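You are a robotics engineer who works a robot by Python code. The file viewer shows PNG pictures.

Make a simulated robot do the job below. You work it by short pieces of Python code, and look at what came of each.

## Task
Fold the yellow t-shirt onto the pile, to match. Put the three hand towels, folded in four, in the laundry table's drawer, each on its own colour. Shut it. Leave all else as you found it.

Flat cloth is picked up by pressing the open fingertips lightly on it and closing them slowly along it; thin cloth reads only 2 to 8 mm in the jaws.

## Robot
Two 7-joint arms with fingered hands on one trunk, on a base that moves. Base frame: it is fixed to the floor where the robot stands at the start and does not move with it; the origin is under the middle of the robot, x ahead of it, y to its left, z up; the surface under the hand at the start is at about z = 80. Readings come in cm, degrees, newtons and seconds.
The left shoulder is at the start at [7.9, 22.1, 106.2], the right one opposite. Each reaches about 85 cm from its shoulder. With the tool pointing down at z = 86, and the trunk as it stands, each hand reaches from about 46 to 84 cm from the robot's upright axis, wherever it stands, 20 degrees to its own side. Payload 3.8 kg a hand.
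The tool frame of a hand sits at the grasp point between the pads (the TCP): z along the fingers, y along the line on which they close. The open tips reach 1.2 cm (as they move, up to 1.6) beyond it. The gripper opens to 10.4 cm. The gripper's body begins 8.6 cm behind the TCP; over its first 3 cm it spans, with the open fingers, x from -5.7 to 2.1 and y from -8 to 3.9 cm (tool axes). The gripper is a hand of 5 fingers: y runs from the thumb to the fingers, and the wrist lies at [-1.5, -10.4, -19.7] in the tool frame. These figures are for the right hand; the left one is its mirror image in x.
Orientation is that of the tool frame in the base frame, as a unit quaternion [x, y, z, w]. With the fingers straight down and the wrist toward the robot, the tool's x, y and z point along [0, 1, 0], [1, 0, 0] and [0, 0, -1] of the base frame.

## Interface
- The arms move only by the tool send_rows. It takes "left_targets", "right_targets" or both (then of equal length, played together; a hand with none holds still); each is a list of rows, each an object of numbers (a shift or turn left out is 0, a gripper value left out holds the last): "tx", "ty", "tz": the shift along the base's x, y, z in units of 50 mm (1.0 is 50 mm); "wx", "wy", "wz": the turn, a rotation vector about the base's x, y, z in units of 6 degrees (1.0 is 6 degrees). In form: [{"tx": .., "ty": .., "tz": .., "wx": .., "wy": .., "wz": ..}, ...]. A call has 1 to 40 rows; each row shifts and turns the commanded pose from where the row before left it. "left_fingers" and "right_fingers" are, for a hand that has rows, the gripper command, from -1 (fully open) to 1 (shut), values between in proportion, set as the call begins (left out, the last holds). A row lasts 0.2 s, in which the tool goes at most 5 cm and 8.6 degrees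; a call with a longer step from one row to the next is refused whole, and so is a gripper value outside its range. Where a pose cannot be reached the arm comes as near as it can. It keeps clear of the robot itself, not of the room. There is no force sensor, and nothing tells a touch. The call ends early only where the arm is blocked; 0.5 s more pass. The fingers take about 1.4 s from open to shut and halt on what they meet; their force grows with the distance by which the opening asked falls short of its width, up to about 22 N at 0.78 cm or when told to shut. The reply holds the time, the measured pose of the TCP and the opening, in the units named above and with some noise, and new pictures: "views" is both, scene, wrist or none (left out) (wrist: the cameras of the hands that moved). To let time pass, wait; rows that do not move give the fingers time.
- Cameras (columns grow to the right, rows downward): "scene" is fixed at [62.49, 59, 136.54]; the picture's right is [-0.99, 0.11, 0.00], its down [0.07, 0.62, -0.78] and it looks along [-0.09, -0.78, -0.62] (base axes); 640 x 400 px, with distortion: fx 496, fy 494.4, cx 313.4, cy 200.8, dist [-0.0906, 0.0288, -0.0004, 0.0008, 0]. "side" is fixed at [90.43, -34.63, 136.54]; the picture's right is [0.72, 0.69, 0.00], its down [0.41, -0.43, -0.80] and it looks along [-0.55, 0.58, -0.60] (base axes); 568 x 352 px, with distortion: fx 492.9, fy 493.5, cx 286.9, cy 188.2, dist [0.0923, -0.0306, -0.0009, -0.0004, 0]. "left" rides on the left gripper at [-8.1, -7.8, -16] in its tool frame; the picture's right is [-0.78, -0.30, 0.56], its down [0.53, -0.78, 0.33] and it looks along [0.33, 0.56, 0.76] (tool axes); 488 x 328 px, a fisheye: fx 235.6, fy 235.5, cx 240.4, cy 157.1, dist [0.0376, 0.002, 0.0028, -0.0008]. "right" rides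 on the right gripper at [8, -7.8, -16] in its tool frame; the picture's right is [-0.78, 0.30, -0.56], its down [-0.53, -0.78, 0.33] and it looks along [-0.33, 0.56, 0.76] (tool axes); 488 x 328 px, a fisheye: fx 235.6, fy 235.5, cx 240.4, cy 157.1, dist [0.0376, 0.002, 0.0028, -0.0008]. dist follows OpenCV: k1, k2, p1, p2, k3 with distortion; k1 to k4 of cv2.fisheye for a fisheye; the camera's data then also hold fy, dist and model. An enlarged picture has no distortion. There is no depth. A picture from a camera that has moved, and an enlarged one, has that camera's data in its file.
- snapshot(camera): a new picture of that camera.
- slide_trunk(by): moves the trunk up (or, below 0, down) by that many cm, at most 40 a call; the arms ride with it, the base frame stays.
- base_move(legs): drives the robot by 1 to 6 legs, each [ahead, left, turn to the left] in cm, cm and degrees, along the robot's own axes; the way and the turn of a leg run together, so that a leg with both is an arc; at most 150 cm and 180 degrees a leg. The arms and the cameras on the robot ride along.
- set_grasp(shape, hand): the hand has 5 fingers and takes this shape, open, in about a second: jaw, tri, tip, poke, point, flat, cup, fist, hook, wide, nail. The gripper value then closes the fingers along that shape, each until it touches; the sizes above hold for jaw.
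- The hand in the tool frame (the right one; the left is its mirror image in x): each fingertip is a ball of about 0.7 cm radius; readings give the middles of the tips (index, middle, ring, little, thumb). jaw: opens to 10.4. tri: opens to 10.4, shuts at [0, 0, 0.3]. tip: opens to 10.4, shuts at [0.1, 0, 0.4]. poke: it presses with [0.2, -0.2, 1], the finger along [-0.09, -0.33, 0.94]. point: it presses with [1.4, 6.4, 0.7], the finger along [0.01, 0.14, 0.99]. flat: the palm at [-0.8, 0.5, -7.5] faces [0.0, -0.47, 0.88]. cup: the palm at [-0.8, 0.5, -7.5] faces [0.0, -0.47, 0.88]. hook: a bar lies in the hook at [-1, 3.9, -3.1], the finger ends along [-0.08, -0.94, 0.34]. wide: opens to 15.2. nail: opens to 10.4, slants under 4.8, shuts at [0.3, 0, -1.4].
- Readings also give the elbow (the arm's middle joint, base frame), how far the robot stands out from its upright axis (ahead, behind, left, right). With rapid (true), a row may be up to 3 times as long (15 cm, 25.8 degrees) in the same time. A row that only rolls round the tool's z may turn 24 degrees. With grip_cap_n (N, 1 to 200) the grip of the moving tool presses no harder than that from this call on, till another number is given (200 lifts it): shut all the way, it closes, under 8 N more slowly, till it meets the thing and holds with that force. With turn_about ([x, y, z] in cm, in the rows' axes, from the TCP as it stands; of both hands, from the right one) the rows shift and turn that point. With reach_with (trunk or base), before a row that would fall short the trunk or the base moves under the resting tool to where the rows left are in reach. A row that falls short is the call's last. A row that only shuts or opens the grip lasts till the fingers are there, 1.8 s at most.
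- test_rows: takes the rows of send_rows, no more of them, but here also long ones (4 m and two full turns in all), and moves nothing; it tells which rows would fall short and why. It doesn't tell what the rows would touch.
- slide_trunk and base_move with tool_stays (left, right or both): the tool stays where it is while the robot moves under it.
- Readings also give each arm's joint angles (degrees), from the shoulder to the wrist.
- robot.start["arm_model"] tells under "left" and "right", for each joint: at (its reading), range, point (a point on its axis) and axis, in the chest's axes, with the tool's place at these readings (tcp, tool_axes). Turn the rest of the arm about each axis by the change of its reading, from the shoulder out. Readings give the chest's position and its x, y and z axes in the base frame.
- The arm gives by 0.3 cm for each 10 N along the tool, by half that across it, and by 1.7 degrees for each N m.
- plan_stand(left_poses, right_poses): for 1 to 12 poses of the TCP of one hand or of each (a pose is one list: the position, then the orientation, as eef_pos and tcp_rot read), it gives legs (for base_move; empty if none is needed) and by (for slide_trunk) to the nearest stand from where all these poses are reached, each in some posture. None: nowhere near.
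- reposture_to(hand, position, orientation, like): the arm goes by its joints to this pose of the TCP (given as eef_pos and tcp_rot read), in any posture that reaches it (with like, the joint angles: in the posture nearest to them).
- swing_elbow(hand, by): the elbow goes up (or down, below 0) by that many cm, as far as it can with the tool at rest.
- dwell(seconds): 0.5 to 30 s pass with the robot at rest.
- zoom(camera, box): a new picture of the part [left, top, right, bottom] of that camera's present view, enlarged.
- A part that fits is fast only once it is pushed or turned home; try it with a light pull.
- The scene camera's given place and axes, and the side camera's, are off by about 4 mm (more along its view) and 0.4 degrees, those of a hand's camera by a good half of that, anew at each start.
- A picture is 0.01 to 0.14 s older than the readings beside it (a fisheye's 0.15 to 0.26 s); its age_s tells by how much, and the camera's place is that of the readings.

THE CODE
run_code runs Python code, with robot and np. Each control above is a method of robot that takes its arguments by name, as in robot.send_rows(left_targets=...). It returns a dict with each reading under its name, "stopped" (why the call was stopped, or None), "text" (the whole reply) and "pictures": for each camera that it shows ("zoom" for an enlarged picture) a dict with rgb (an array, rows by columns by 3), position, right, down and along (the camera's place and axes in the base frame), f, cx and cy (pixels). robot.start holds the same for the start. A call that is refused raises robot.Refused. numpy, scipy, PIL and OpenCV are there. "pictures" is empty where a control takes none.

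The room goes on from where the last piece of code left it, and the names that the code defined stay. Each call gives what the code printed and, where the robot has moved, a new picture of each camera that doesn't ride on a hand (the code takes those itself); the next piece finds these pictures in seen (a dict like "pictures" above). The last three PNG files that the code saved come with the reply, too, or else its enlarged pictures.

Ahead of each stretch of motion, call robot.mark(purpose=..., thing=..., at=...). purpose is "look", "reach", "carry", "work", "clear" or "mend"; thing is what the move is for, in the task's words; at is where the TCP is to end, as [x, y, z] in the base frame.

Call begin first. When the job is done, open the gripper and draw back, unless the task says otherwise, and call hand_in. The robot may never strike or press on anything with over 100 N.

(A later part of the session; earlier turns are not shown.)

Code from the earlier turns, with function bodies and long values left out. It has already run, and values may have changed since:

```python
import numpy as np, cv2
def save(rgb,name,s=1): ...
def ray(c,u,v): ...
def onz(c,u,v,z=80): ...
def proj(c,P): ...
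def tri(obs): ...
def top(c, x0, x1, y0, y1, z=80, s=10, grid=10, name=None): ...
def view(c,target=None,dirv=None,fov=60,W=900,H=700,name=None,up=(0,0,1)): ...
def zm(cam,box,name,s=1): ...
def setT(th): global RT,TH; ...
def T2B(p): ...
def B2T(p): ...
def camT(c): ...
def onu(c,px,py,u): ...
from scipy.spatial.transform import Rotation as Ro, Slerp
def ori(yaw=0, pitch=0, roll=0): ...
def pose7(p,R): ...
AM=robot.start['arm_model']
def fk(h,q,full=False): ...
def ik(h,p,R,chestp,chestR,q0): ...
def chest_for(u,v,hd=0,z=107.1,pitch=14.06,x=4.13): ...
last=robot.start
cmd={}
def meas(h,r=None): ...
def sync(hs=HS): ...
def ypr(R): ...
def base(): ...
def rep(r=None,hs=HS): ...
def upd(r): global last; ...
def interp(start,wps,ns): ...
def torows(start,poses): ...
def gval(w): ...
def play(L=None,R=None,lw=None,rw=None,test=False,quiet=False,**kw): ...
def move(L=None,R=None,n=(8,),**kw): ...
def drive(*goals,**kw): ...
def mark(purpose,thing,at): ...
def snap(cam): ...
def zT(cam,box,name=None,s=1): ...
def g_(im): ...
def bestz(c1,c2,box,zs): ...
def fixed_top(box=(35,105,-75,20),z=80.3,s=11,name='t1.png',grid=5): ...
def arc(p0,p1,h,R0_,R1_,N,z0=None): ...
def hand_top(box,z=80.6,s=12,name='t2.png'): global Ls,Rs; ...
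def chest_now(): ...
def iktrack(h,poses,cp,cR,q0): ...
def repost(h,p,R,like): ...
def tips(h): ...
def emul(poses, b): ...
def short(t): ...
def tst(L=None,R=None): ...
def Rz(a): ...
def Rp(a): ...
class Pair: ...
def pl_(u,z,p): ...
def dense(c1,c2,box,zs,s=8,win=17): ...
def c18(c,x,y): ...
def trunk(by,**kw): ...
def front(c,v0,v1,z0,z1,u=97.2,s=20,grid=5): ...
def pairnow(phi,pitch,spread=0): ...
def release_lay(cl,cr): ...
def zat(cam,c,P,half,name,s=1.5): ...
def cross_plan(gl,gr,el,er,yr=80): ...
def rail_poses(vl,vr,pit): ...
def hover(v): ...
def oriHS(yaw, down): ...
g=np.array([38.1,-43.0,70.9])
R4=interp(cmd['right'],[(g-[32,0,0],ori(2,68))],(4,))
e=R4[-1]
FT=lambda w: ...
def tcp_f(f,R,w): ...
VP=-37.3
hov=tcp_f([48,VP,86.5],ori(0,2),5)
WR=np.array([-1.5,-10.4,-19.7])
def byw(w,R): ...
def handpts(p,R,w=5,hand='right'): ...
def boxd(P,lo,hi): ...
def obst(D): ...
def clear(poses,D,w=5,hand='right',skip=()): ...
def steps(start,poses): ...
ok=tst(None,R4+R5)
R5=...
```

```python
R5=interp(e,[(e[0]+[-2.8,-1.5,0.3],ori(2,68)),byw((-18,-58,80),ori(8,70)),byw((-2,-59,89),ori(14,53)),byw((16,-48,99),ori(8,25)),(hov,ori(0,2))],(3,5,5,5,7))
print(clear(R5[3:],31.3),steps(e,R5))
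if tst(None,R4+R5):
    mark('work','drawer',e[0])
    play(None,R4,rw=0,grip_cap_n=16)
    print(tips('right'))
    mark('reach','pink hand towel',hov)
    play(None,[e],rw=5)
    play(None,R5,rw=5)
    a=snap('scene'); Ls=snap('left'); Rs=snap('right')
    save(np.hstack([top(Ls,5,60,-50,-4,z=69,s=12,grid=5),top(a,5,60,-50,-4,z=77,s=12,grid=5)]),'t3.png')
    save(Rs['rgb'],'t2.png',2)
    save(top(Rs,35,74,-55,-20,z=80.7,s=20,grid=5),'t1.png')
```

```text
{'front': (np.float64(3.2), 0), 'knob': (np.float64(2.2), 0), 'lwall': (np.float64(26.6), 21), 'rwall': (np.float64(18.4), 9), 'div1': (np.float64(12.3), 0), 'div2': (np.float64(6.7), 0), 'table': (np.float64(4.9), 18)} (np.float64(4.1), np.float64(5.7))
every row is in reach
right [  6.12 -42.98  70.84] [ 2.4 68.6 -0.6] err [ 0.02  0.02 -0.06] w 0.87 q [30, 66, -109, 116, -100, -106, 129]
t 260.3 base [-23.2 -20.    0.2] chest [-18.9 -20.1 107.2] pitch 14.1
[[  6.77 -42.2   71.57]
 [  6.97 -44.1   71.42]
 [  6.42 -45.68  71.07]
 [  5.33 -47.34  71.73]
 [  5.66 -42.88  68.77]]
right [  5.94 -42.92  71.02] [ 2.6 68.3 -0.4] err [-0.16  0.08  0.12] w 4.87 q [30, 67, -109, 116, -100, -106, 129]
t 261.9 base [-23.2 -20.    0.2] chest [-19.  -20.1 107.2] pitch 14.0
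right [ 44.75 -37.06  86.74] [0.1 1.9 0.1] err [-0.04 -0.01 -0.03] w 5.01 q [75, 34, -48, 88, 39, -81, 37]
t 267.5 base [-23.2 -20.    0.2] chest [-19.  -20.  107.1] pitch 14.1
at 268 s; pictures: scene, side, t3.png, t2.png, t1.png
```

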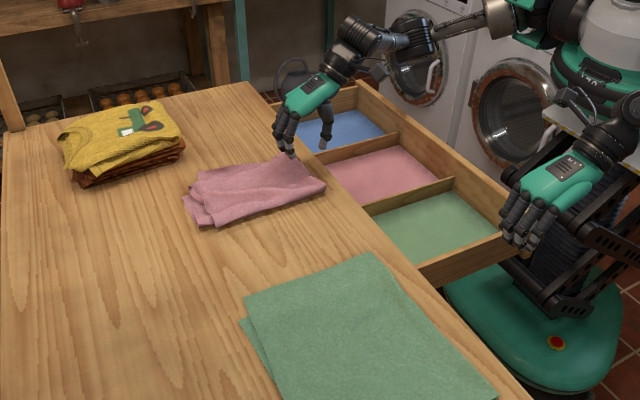

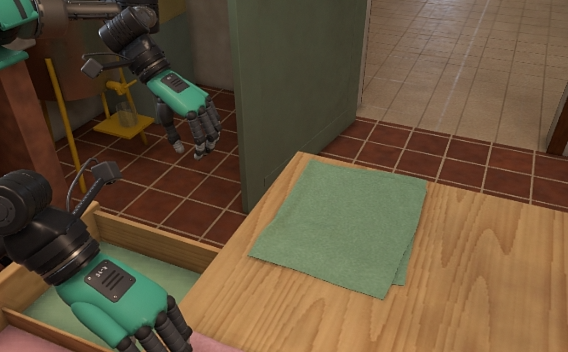

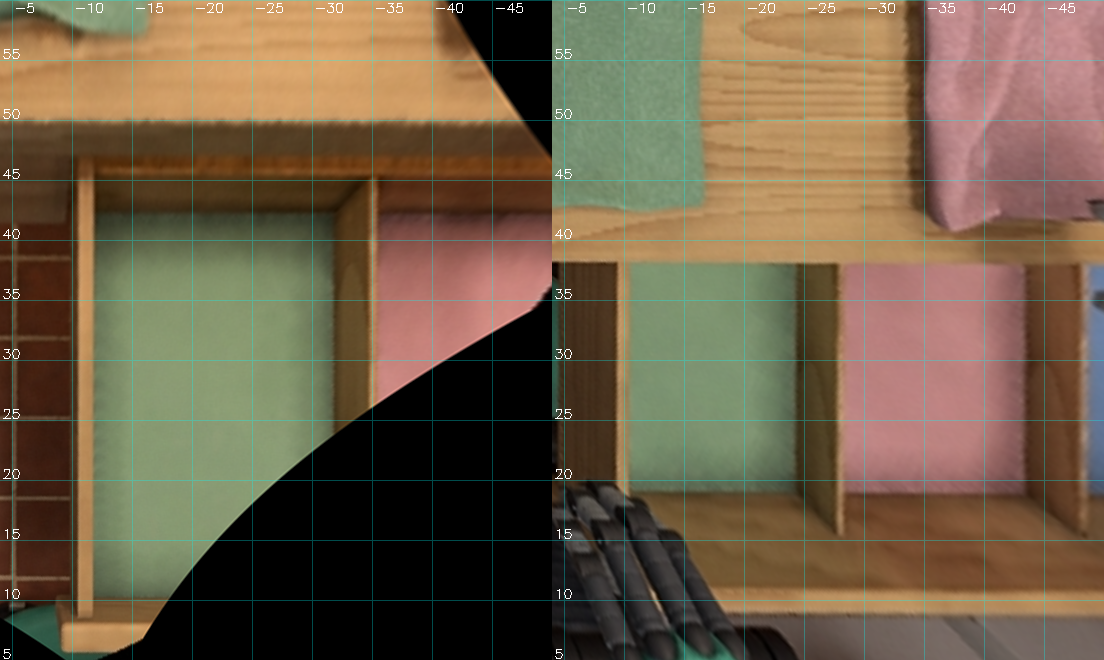

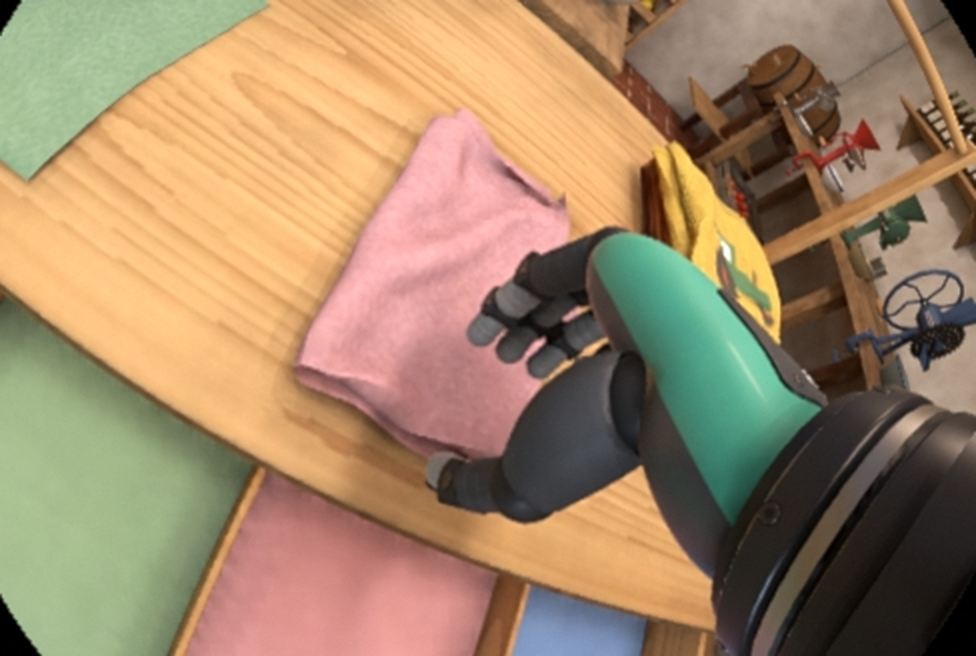

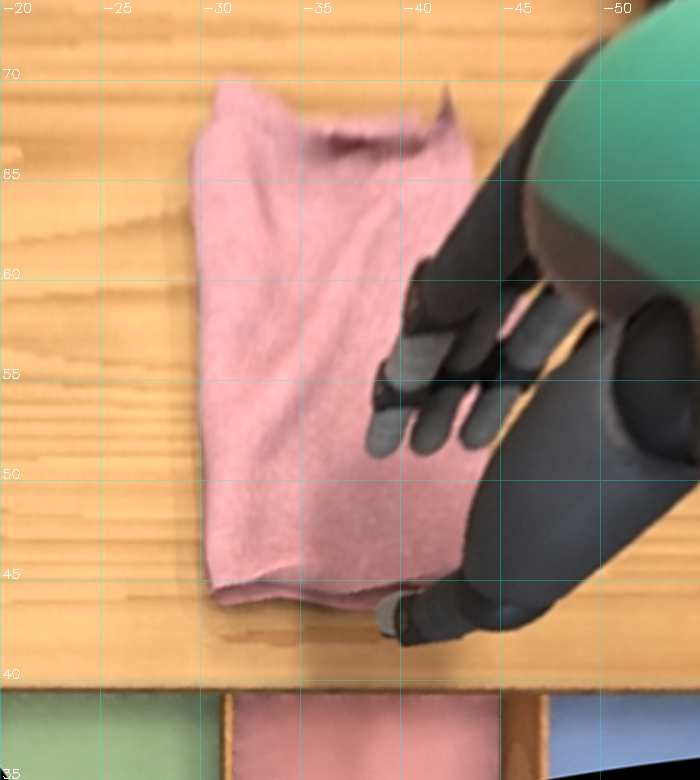

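```python
ZF=81.75
Rd=interp(cmd['right'],[(tcp_f([48,VP,ZF],ori(0,2),5),ori(0,2))],(4,))
us=[47.6,46.7,45.6,44.5,43.4,42.4,41.6,41.0,40.75]; pp=[2,3,5,10,17,24,31,37,41]
Rd+=[(tcp_f([u,VP,ZF],ori(0,p),5),ori(0,p)) for u,p in zip(us,pp)]
for p,R in Rd[3:]: print((p+R@np.array([0,-3.3,0.27])).round(2),end=' ')
print(clear(Rd,31.5,skip=('table',)),steps(cmd['right'],Rd))
if tst(None,Rd):
    mark('reach','pink hand towel',Rd[3][0])
    play(None,Rd,rw=5)
    print(tips('right'))
    a=snap('scene'); Rs=snap('right')
    zs=zT('scene',[190,110,390,245],'t1.png',1.5)
    zat('right',Rs,[38,-37,80],70,'t2.png',1.5)
```

```text
[ 41.5  -37.05  81.63] [ 41.1  -37.05  81.63] [ 40.2  -37.05  81.52] [ 39.12 -37.05  81.29] [ 38.08 -37.05  80.73] [ 37.15 -37.05  79.95] [ 36.42 -37.05  79.21] [ 35.97 -37.05  78.5 ] [ 35.74 -37.05  77.93] [ 35.77 -37.05  77.57] {'front': (np.float64(8.0), 12), 'knob': (np.float64(13.2), 12), 'lwall': (np.float64(18.5), 12), 'rwall': (np.float64(34.0), 12), 'div1': (np.float64(5.8), 12), 'div2': (np.float64(16.0), 12)} (np.float64(1.5), np.float64(7.0))
every row is in reach
right [ 37.87 -37.1   80.08] [-0.1 41.1  0.4] err [-0.22 -0.05  0.14] w 5.01 q [38, 50, -48, 118, -23, -53, 77]
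t 270.6 base [-23.2 -20.    0.2] chest [-19.  -20.  107.1] pitch 14.1
[[ 40.55 -36.48  81.88]
 [ 40.62 -38.2   81.92]
 [ 40.4  -39.8   82.17]
 [ 39.65 -41.45  83.19]
 [ 35.53 -37.14  77.71]]
at 271 s; pictures: scene, side, t1.png, t2.png
```

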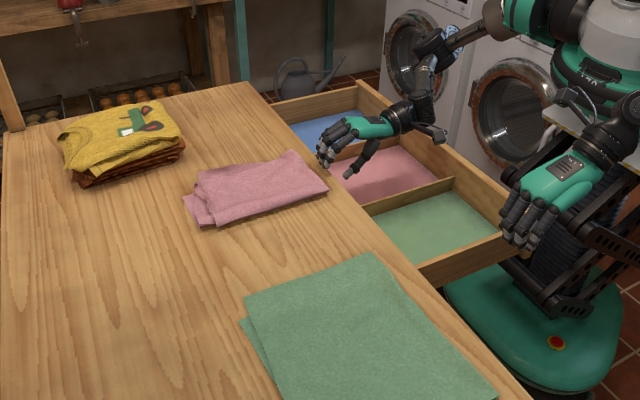

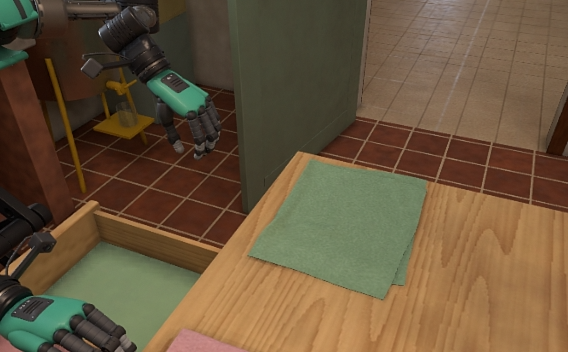

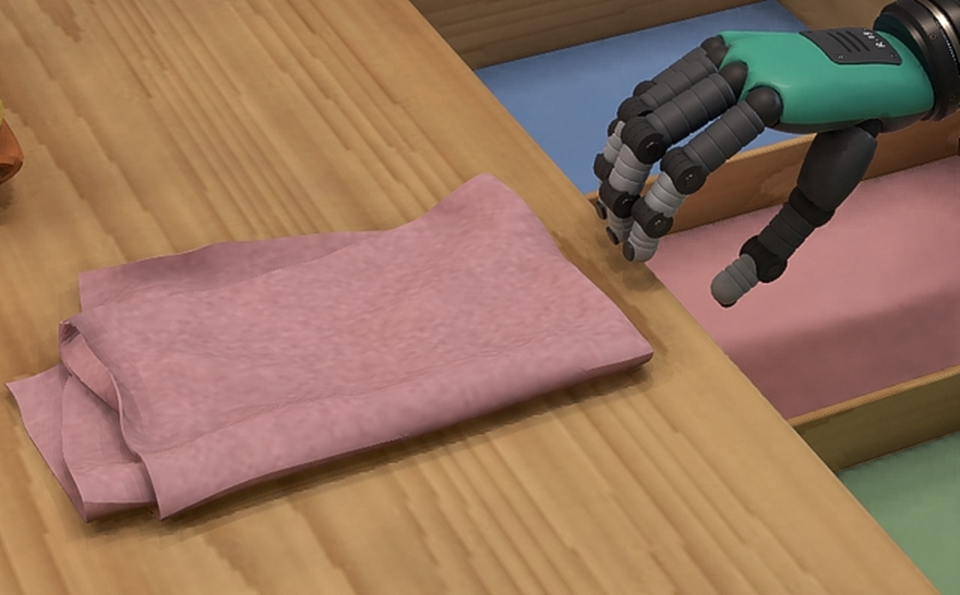

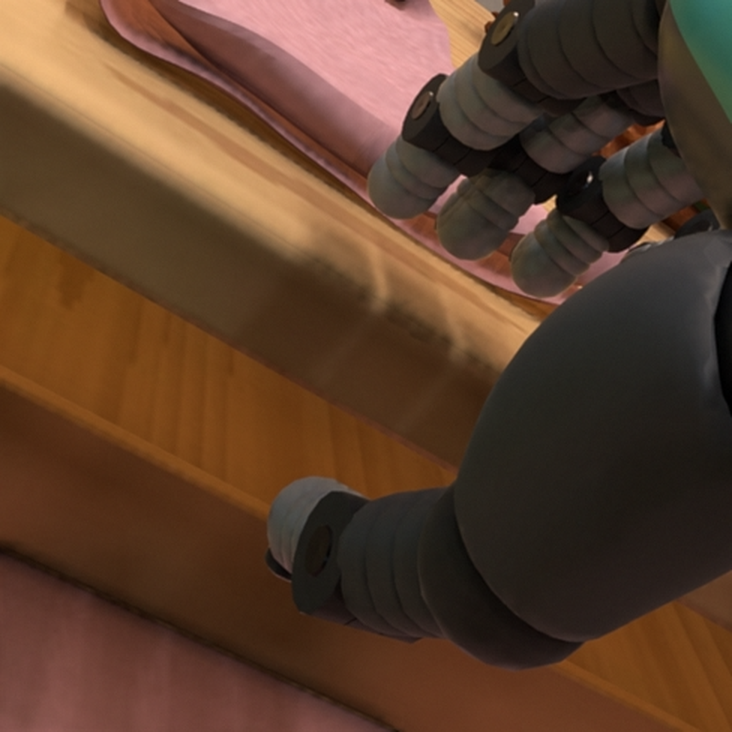

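```python
ZF=81.25
fs=[(41.0,82.6,35),(41.9,83.4,28),(43.3,83.9,21),(44.9,83.9,14),(46.3,83.4,8),(47.0,82.5,3),(47.1,81.7,2),(47.1,ZF,2)]
Rd=[(tcp_f([u,VP,z],ori(0,p),5),ori(0,p)) for u,z,p in fs]
for p,R in Rd: print((p+R@np.array([0,-3.3,0.27])).round(2),end=' ')
print(steps(cmd['right'],Rd))
if tst(None,Rd):
    mark('mend','pink hand towel',Rd[-1][0])
    play(None,Rd,rw=5)
    print(tips('right'), last['right_fingertips'])
    Rs=snap('right')
    zat('right',Rs,[44,-37,80],70,'t2.png',1.5)
```

```text
[ 35.61 -37.05  78.96] [ 36.11 -37.05  80.45] [ 37.19 -37.05  81.67] [ 38.57 -37.05  82.43] [ 39.85 -37.05  82.6 ] [ 40.5  -37.05  82.27] [ 40.6  -37.05  81.58] [ 40.6  -37.05  81.13] (np.float64(1.6), np.float64(7.0))
every row is in reach
right [ 43.73 -37.16  81.59] [-0.1  1.9  0.1] err [-0.16 -0.11  0.07] w 5.01 q [68, 35, -49, 90, 36, -76, 40]
t 272.6 base [-23.2 -20.    0.2] chest [-19.  -20.1 107.2] pitch 14.0
[[ 46.95 -36.54  81.29]
 [ 47.03 -38.26  81.28]
 [ 47.02 -39.86  81.62]
 [ 47.08 -41.5   82.89]
 [ 40.42 -37.2   81.23]] [[0.62, 3.21, 0.41], [-1.1, 3.29, 0.42], [-2.7, 3.29, 0.08], [-4.34, 3.4, -1.19], [-0.05, -3.32, 0.25]]
at 273 s; pictures: scene, side, t2.png
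```

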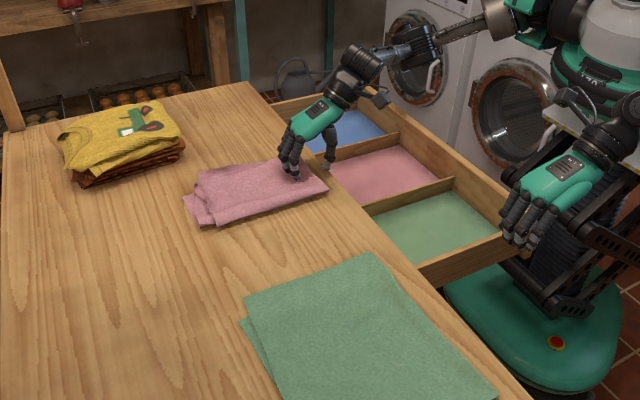

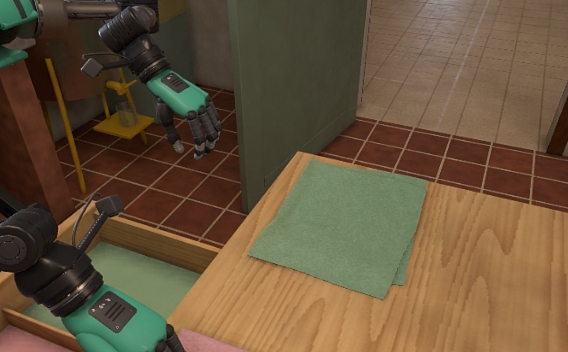

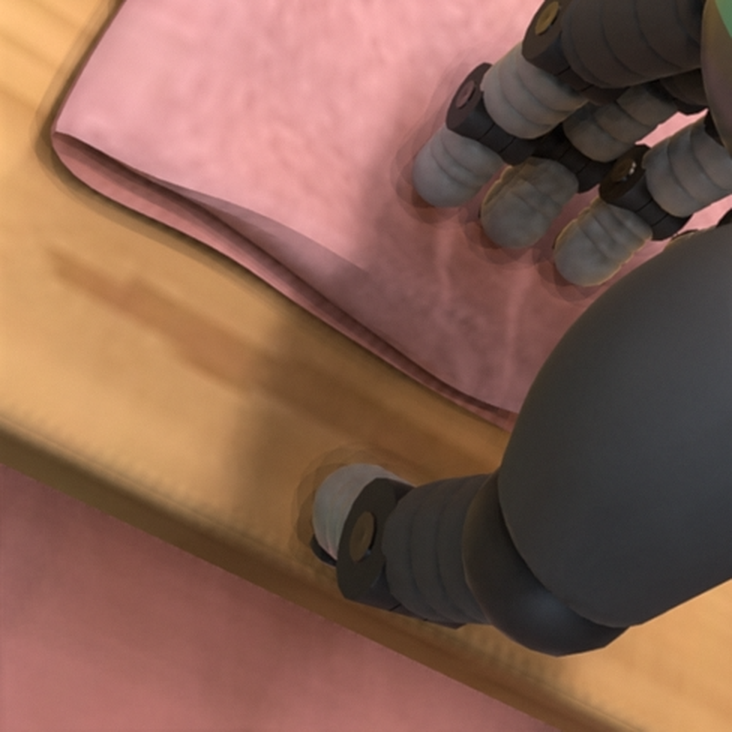

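```python
ZF=80.95
us=[47.1,46.6,45.7,44.7,43.7,42.8,42.0,41.3,40.85,40.65]; pp=[0,0,1,5,11,18,25,31,37,41]
Rd=[(tcp_f([u,VP,ZF],ori(0,p),5),ori(0,p)) for u,p in zip(us,pp)]
for p,R in Rd: print((p+R@np.array([0,-3.3,0.27])).round(2),end=' ')
print(clear(Rd,31.5,skip=('table',)),steps(cmd['right'],Rd))
if tst(None,Rd):
    mark('reach','pink hand towel',Rd[-1][0])
    play(None,Rd,rw=5)
    print(tips('right'))
    a=snap('scene'); Rs=snap('right')
    zs=zT('scene',[190,110,390,245],'t1.png',1.5)
    zat('right',Rs,[38,-37,80],70,'t2.png',1.5)
```

```text
[ 40.6  -37.05  81.06] [ 40.1  -37.05  81.06] [ 39.2  -37.05  80.95] [ 38.22 -37.05  80.49] [ 37.3  -37.05  79.82] [ 36.58 -37.05  79.05] [ 36.06 -37.05  78.3 ] [ 35.67 -37.05  77.7 ] [ 35.59 -37.05  77.13] [ 35.67 -37.05  76.77] {'front': (np.float64(7.3), 9), 'knob': (np.float64(12.4), 9), 'lwall': (np.float64(18.1), 9), 'rwall': (np.float64(33.8), 9), 'div1': (np.float64(5.2), 9), 'div2': (np.float64(15.5), 9)} (np.float64(1.0), np.float64(7.0))
every row is in reach
right [ 37.9  -37.07  79.15] [-0.  41.1  0.1] err [-0.09 -0.02  0.01] w 5.02 q [37, 49, -49, 117, -24, -53, 78]
t 275.1 base [-23.2 -20.    0.2] chest [-19.  -20.1 107.2] pitch 14.0
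[[ 40.59 -36.45  80.95]
 [ 40.58 -38.27  80.96]
 [ 40.43 -39.77  81.25]
 [ 39.68 -41.41  82.28]
 [ 35.56 -37.12  76.78]]
at 275 s; pictures: scene, side, t1.png, t2.png
```

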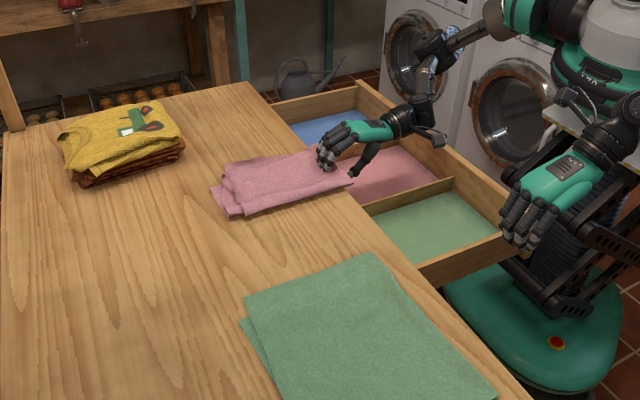

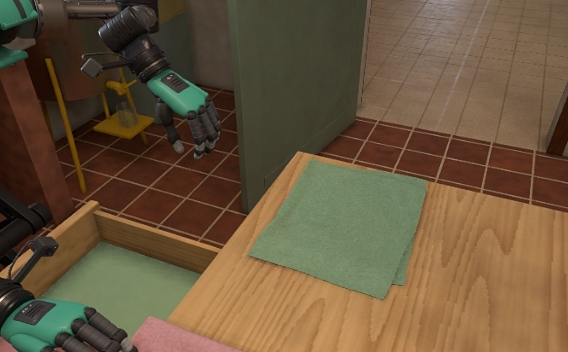

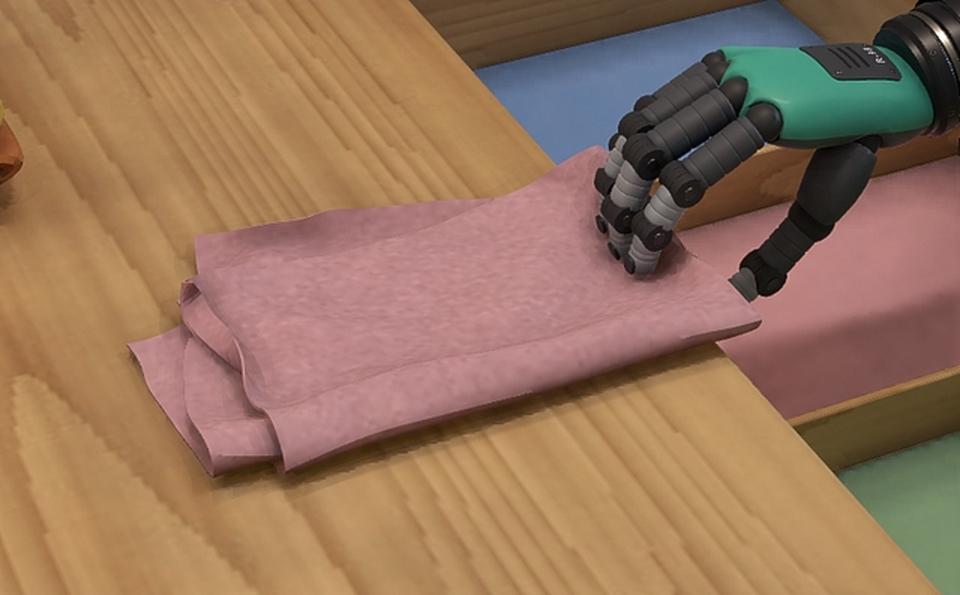

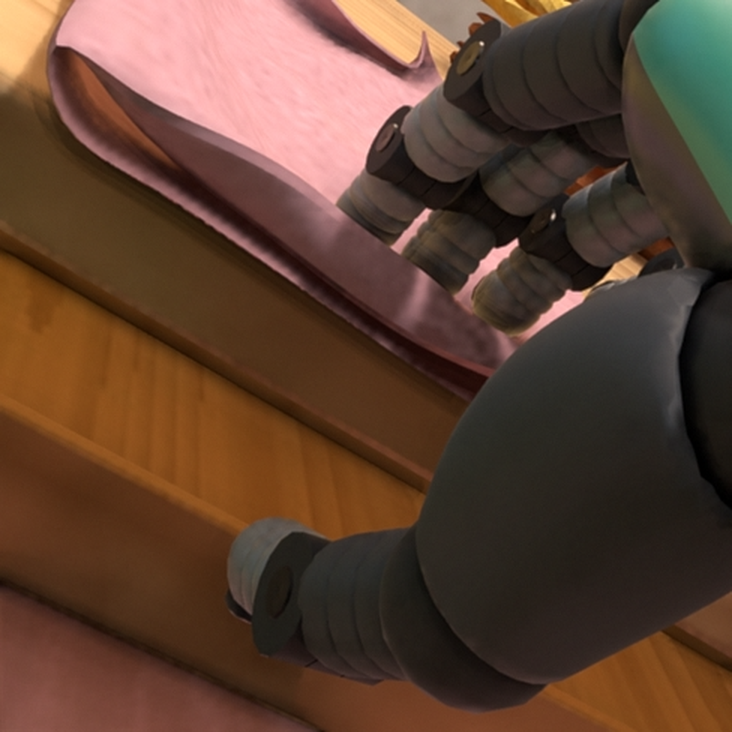

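```python
gp=(np.array([38.9,-37.05,80.95]),ori(0,46))
R=interp(cmd['right'],[gp],(3,)); R+= [gp]*3
print(clear(R,31.5,w=1,skip=('table',)))
mark('reach','pink hand towel',gp[0])
if tst(None,R):
    play(None,R,rw=0,grip_cap_n=7)
    print(tips('right'))
    a=snap('scene'); Rs=snap('right')
    zs=zT('scene',[190,110,390,245],'t1.png',1.5)
    zat('right',Rs,[38,-37,80],70,'t2.png',1.5)
```

```text
{'front': (np.float64(7.2), 0), 'knob': (np.float64(12.4), 0), 'lwall': (np.float64(18.2), 0), 'rwall': (np.float64(33.8), 5), 'div1': (np.float64(6.7), 0), 'div2': (np.float64(15.0), 0)}
every row is in reach
right [ 38.73 -37.1   80.99] [-0.2 46.2  0.2] err [-0.17 -0.05  0.04] w 0.34 q [37, 49, -48, 116, -31, -52, 82]
t 276.7 base [-23.2 -20.    0.2] chest [-19.  -20.  107.3] pitch 14.0
[[ 39.75 -36.55  81.21]
 [ 39.53 -38.22  81.06]
 [ 39.2  -39.85  81.43]
 [ 38.66 -41.37  82.67]
 [ 37.98 -37.04  79.62]]
at 277 s; pictures: scene, side, t1.png, t2.png
```

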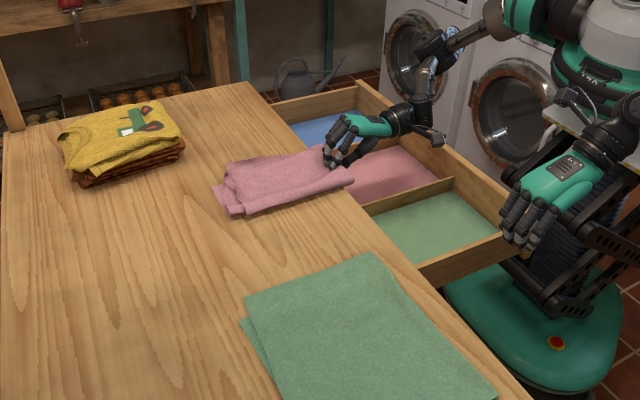

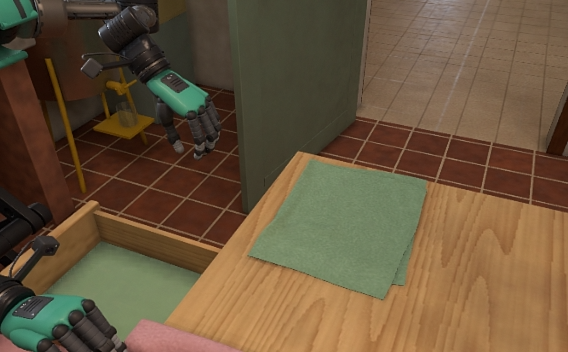

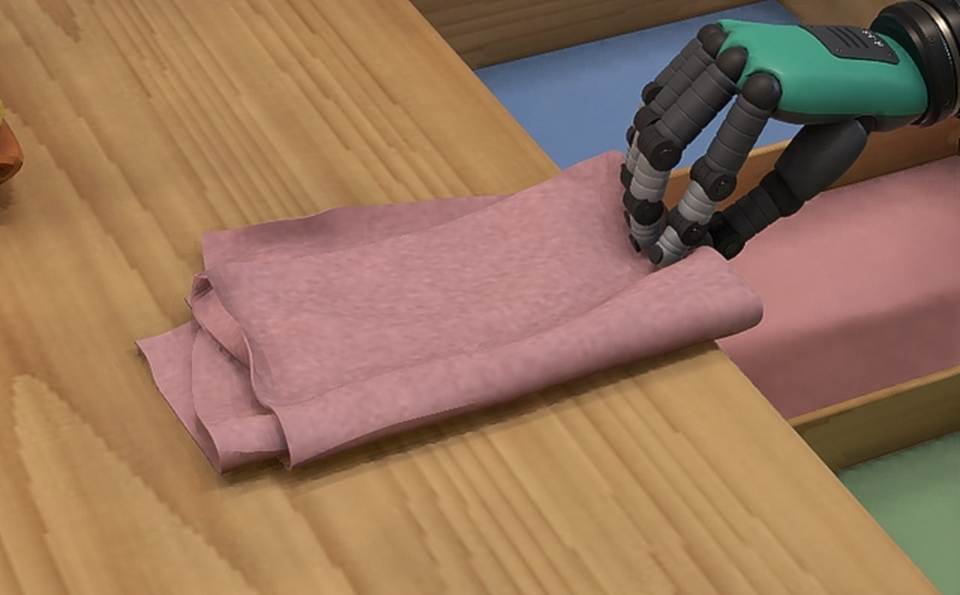

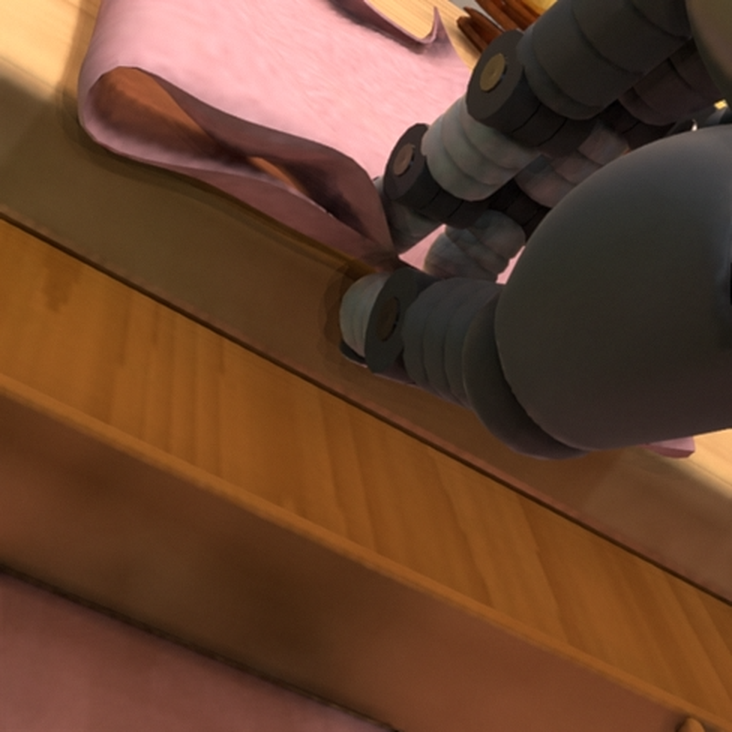

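```python
R=interp(cmd['right'],[(np.array([38.7,-37.2,82]),ori(0,46)),(np.array([38.2,-40.5,91]),ori(0,42)),(np.array([37.0,-42.6,103.0]),ori(0,30))],(2,5,7))
mark('carry','pink hand towel',(16,-42.6,71))
print(steps(cmd['right'],R))
if tst(None,R):
    play(None,R,rw=0,grip_cap_n=12)
    a=snap('scene'); Rs=snap('right'); Ls=snap('left')
    zs=zT('scene',[220,10,440,230],'t1.png',1.5)
    save(np.hstack([front(Rs,-60,-25,68,108,u=38.5,s=16),front(Ls,-60,-25,68,108,u=38.5,s=16)]),'t2.png')
```

```text
(np.float64(2.3), np.float64(1.7))
every row is in reach
right [ 36.89 -42.65 103.01] [-0.2 30.1  0.2] err [-0.11 -0.05  0.01] w 0.0 q [70, 60, -36, 124, 37, -75, 49]
t 280.5 base [-23.2 -20.    0.2] chest [-19.  -20.  107.2] pitch 14.0
at 281 s; pictures: scene, side, t1.png, t2.png
```

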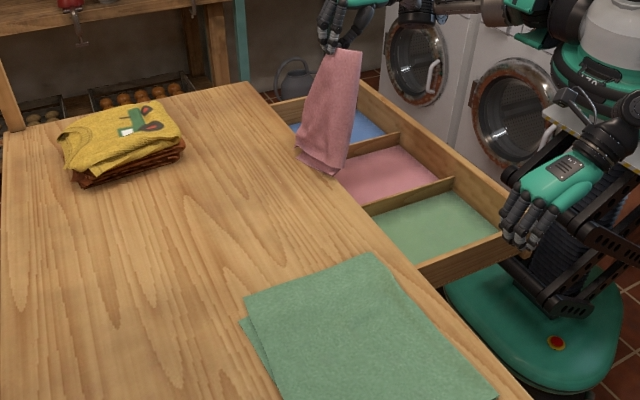

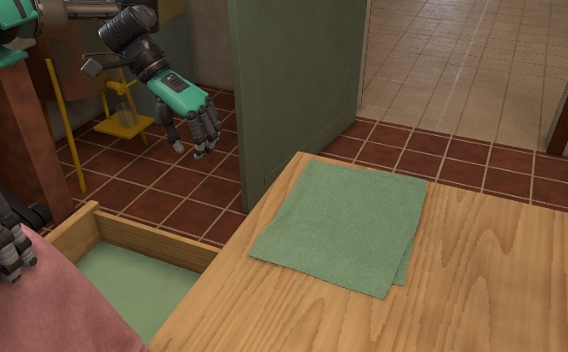

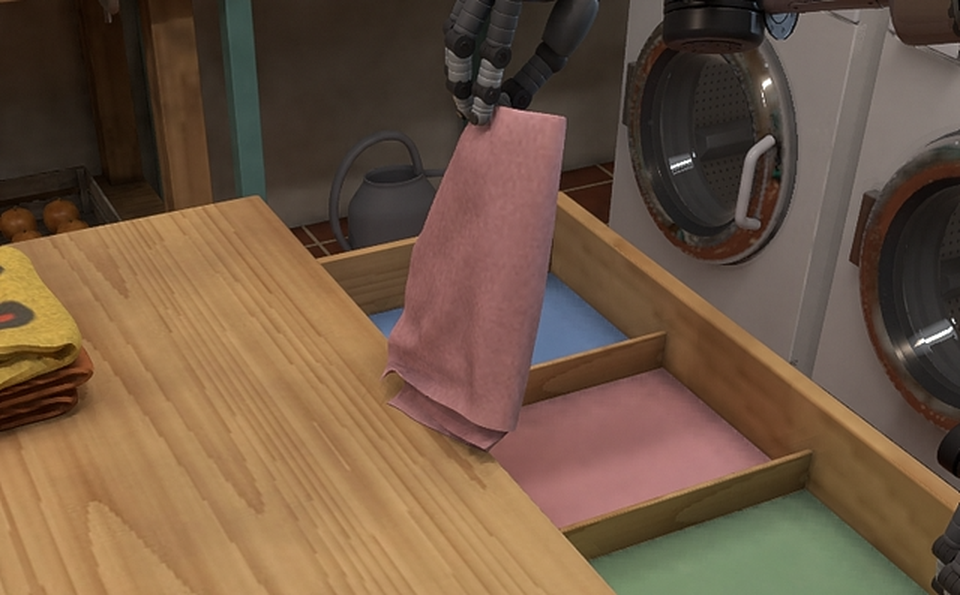

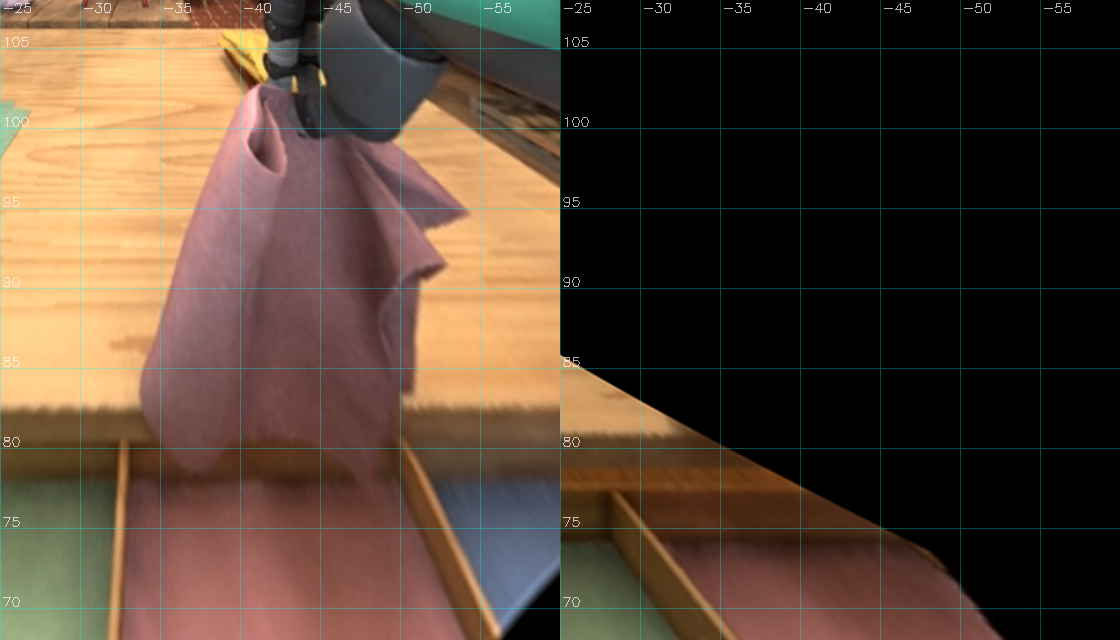

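```python
print(onz(zs,488/1.5,449/1.5,80.2),onz(zs,387/1.5,403/1.5,80.3))
VQ=-43.0
R=interp(cmd['right'],[(np.array([34.3,VQ,102.6]),ori(0,31)),(np.array([34.6,VQ,98]),ori(0,33)),(np.array([35.6,VQ,93.5]),ori(0,34))],(3,3,3))
if tst(None,R):
    play(None,R,rw=0,grip_cap_n=12)
    a=snap('scene'); Rs=snap('right'); Ls=snap('left')
    zs=zT('scene',[240,30,460,250],'t1.png',1.5)
    save(np.hstack([front(Rs,-60,-25,64,100,u=38,s=16),front(Ls,-60,-25,64,100,u=38,s=16)]),'t2.png')
```

```text
[ 40.07195204 -35.28894277  80.2       ] [ 44.23533864 -44.06208413  80.3       ]
every row is in reach
right [ 35.4  -43.09  93.58] [-0.1 34.  -0. ] err [-0.2  -0.09  0.08] w 0.0 q [51, 69, -38, 132, 18, -61, 64]
t 283.4 base [-23.2 -20.    0.2] chest [-19.  -20.1 107.2] pitch 14.0
at 284 s; pictures: scene, side, t1.png, t2.png
```

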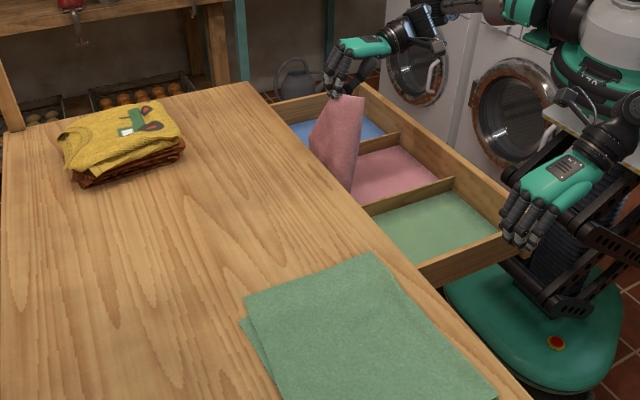

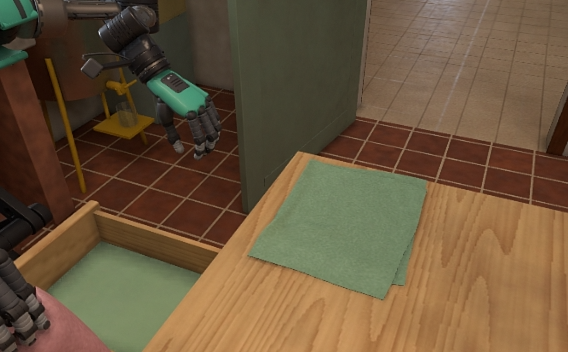

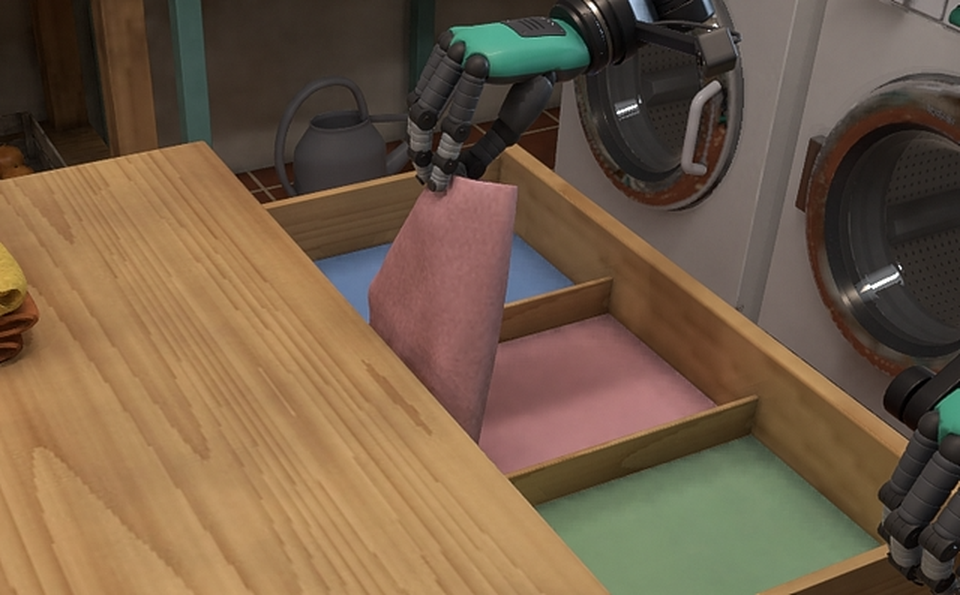

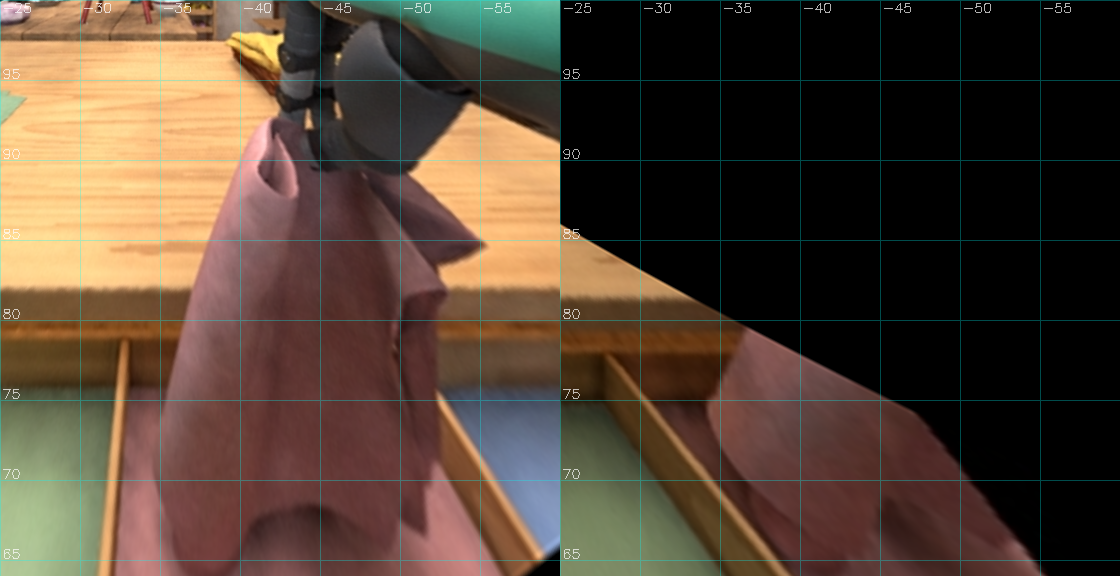

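```python
R=interp(cmd['right'],[(np.array([32,VQ,89.3]),ori(0,32)),(np.array([25,VQ,81]),ori(0,20)),(np.array([18.6,VQ,74.6]),ori(0,3)),(np.array([15.6,VQ,71.3]),ori(0,-8))],(3,5,5,4))
print(clear(R,31.6,w=0),steps(cmd['right'],R))
if tst(None,R):
    play(None,R,rw=0,grip_cap_n=12)
    a=snap('scene'); Rs=snap('right'); Ls=snap('left')
    zs=zT('scene',[280,70,500,240],'t1.png',1.5)
    save(np.hstack([top(Rs,5,45,-60,-28,z=69.7,s=16,grid=5),top(a,5,45,-60,-28,z=69.7,s=16,grid=5)]),'t2.png')
```

```text
{'front': (np.float64(1.5), 16), 'knob': (np.float64(4.5), 16), 'lwall': (np.float64(24.4), 16), 'rwall': (np.float64(27.4), 14), 'div1': (np.float64(8.4), 16), 'div2': (np.float64(6.0), 15), 'table': (np.float64(10.7), 3)} (np.float64(2.3), np.float64(3.4))
every row is in reach
right [ 15.39 -43.08  71.43] [-0.1 -7.9  0.1] err [-0.21 -0.08  0.13] w 0.0 q [30, 80, -46, 140, 33, -66, 67]
t 288.6 base [-23.2 -20.    0.2] chest [-19.  -20.1 107.2] pitch 14.0
at 289 s; pictures: scene, side, t1.png, t2.png
```

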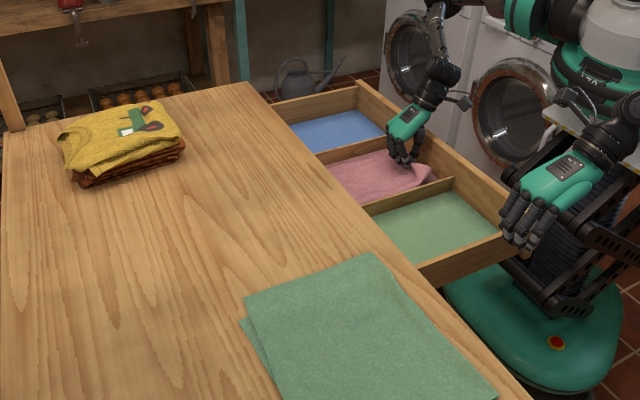

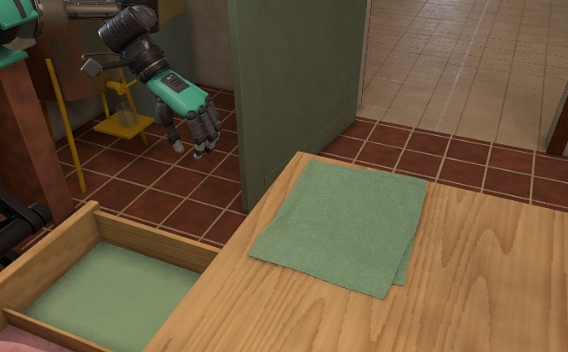

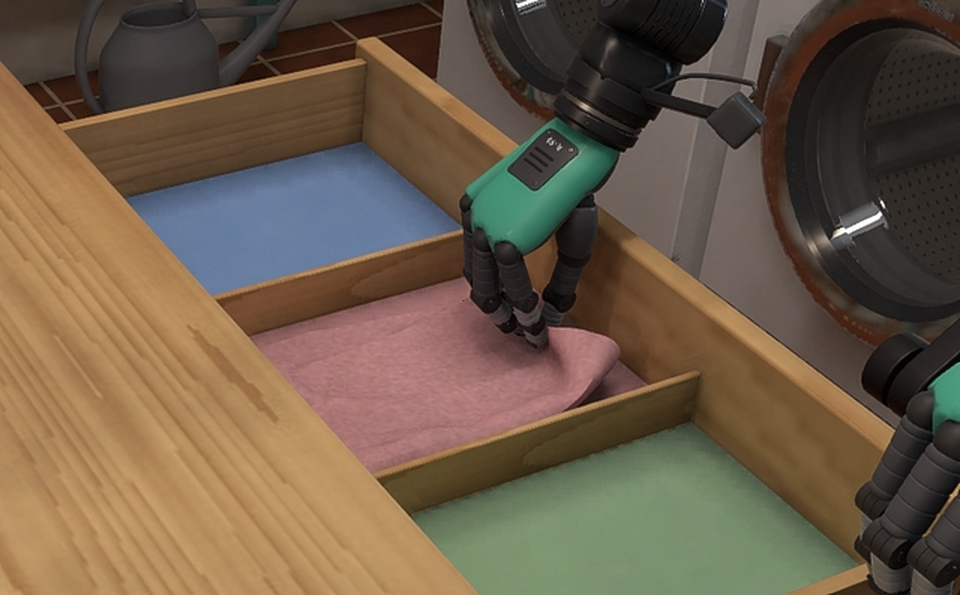

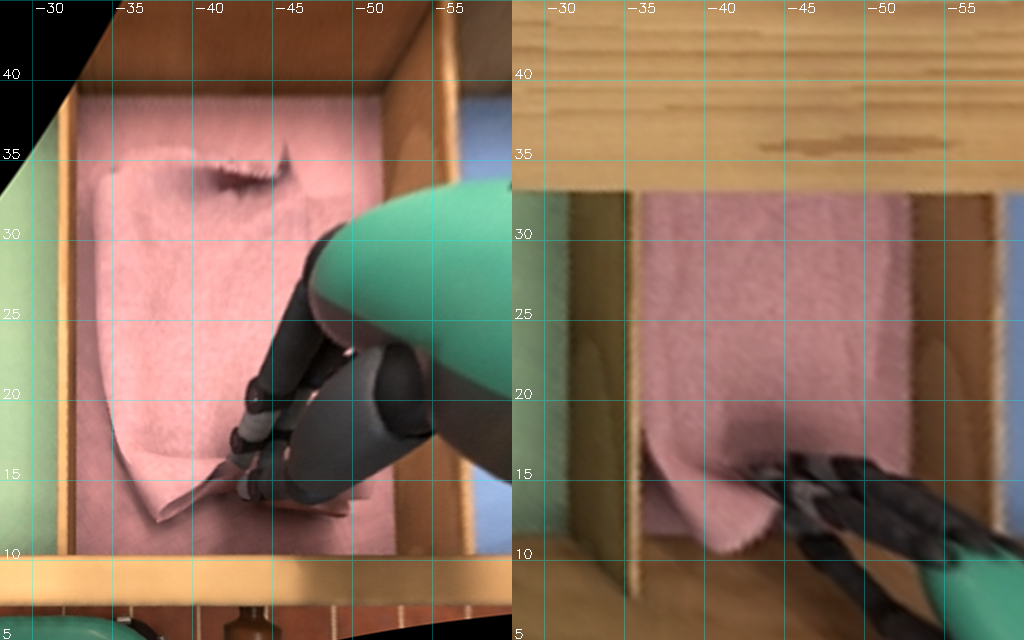

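```python
OLo=ori(-90); ORo=ori(90)
qL=[69,69,-51,134,52,-78,55]; qR=[30,80,-46,140,33,-66,67]
print(AM['left']['range'])
def yawseq(p,a0,a1,n=4): return [(np.array(p,float),ori(a0+(a1-a0)*(i+1)/n)) for i in range(n)]
for b in ((-9,4,-20),(-4,10,-15),(0,12,-10),(2,13,0)):
    cp,cR=chest_for(*b)
    for far in ('left','right'):
        pl=[63.5,2.6,81.2] if far=='left' else [46,1.6,81.2]; pr=[46,1.6,81.2] if far=='left' else [63.5,2.6,81.2]
        ol=iktrack('left',yawseq(pl,0,-90)+[(np.array(pl)+[0,0,17],OLo)],cp,cR,qL); orr=iktrack('right',yawseq(pr,0,90)+[(np.array(pr)+[0,0,17],ORo)],cp,cR,qR)
        print(b,'far',far,'L',ol[-2],ol[-1][0],'R',orr[-2],orr[-1][0])
for b in ((-26,-22,-15),(-22,-18,-15),(-26,-24,0)):
    cp,cR=chest_for(*b)
    for far in ('left','right'):
        ul,ur=(32,14.5) if far=='left' else (14.5,32)
        ol=iktrack('left',yawseq([ul,-14,96],0,-90)+[(np.array([ul,-14,84]),OLo),(np.array([ul,-28,70]),OLo)],cp,cR,qL); orr=iktrack('right',yawseq([ur,-14,96],0,90)+[(np.array([ur,-14,84]),ORo),(np.array([ur,-28,70]),ORo)],cp,cR,qR)
        print(b,'far',far,'L',ol[-3],ol[-1],'R',orr[-3],orr[-1])
```

```text
[[-66.0, 170.0], [-23.0, 147.0], [-147.0, 147.0], [2.0, 144.0], [-164.0, 164.0], [-115.0, 115.0], [-172.0, 172.0]]
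(-9, 4, -20) far left L (0.0, [84, 29, -48, 43, 88, -81, -66]) 0.0 R (0.0, [80, -7, -56, 55, 80, -83, -59]) 0.0
(-9, 4, -20) far right L (0.0, [66, 57, -52, 104, 91, -68, -33]) 0.0 R (10.4, [99, -23, -90, 12, 123, -66, -82]) 10.9
(-4, 10, -15) far left L (0.0, [82, 22, -52, 53, 86, -77, -54]) 0.0 R (0.0, [72, 17, -56, 84, 85, -84, -50]) 0.0
(-4, 10, -15) far right L (0.0, [71, 43, -59, 106, 82, -68, -22]) 0.0 R (4.2, [95, -16, -44, 11, 78, -80, -85]) 4.8
(0, 12, -10) far left L (0.0, [81, 16, -56, 59, 84, -75, -48]) 0.0 R (0.0, [66, 33, -52, 102, 87, -82, -44]) 0.0
(0, 12, -10) far right L (0.0, [73, 34, -64, 108, 77, -68, -16]) 0.0 R (0.0, [88, -1, -48, 31, 81, -86, -76]) 0.0
(2, 13, 0) far left L (0.0, [85, -2, -57, 45, 82, -75, -53]) 0.0 R (0.0, [56, 53, -44, 116, 92, -77, -40]) 0.0
(2, 13, 0) far right L (0.0, [76, 19, -69, 100, 76, -69, -17]) 0.0 R (0.0, [76, 26, -47, 66, 87, -86, -61]) 0.0
(-26, -22, -15) far left L (0.0, [79, 54, -39, 93, 101, -92, -39]) (0.0, [62, 34, -55, 81, 81, -64, -45]) R (0.0, [81, -4, -53, 95, 78, -93, -17]) (0.0, [54, 26, -61, 102, 73, -73, -46])
(-26, -22, -15) far right L (0.0, [45, 39, 3, 133, 93, -113, -14]) (0.0, [20, 23, -25, 120, 48, -83, -36]) R (0.0, [110, -23, -70, 23, 108, -82, -58]) (0.0, [82, 0, -78, 40, 103, -68, -75])
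(-22, -18, -15) far left L (0.0, [77, 53, -40, 103, 99, -89, -30]) (0.0, [61, 32, -58, 87, 75, -62, -36]) R (0.0, [78, 4, -51, 109, 81, -95, -12]) (0.0, [50, 36, -59, 112, 76, -72, -47])
(-22, -18, -15) far right L (0.0, [48, 32, -4, 140, 89, -115, -4]) (0.0, [20, 20, -34, 123, 41, -82, -29]) R (0.0, [91, -10, -48, 59, 80, -92, -43]) (0.0, [66, 9, -53, 63, 77, -79, -68])
(-26, -24, 0) far left L (0.0, [88, 30, -47, 76, 95, -95, -46]) (0.0, [70, 12, -60, 62, 80, -68, -56]) R (0.0, [79, 11, -48, 108, 77, -93, -7]) (0.0, [47, 43, -54, 115, 73, -66, -37])
(-26, -24, 0) far right L (0.0, [74, 51, -39, 122, 104, -89, -23]) (0.0, [54, 31, -64, 109, 66, -65, -28]) R (0.0, [91, 0, -46, 60, 78, -90, -38]) (0.0, [63, 20, -48, 68, 77, -76, -61])
at 289 s; pictures: none, as the robot has not moved
```

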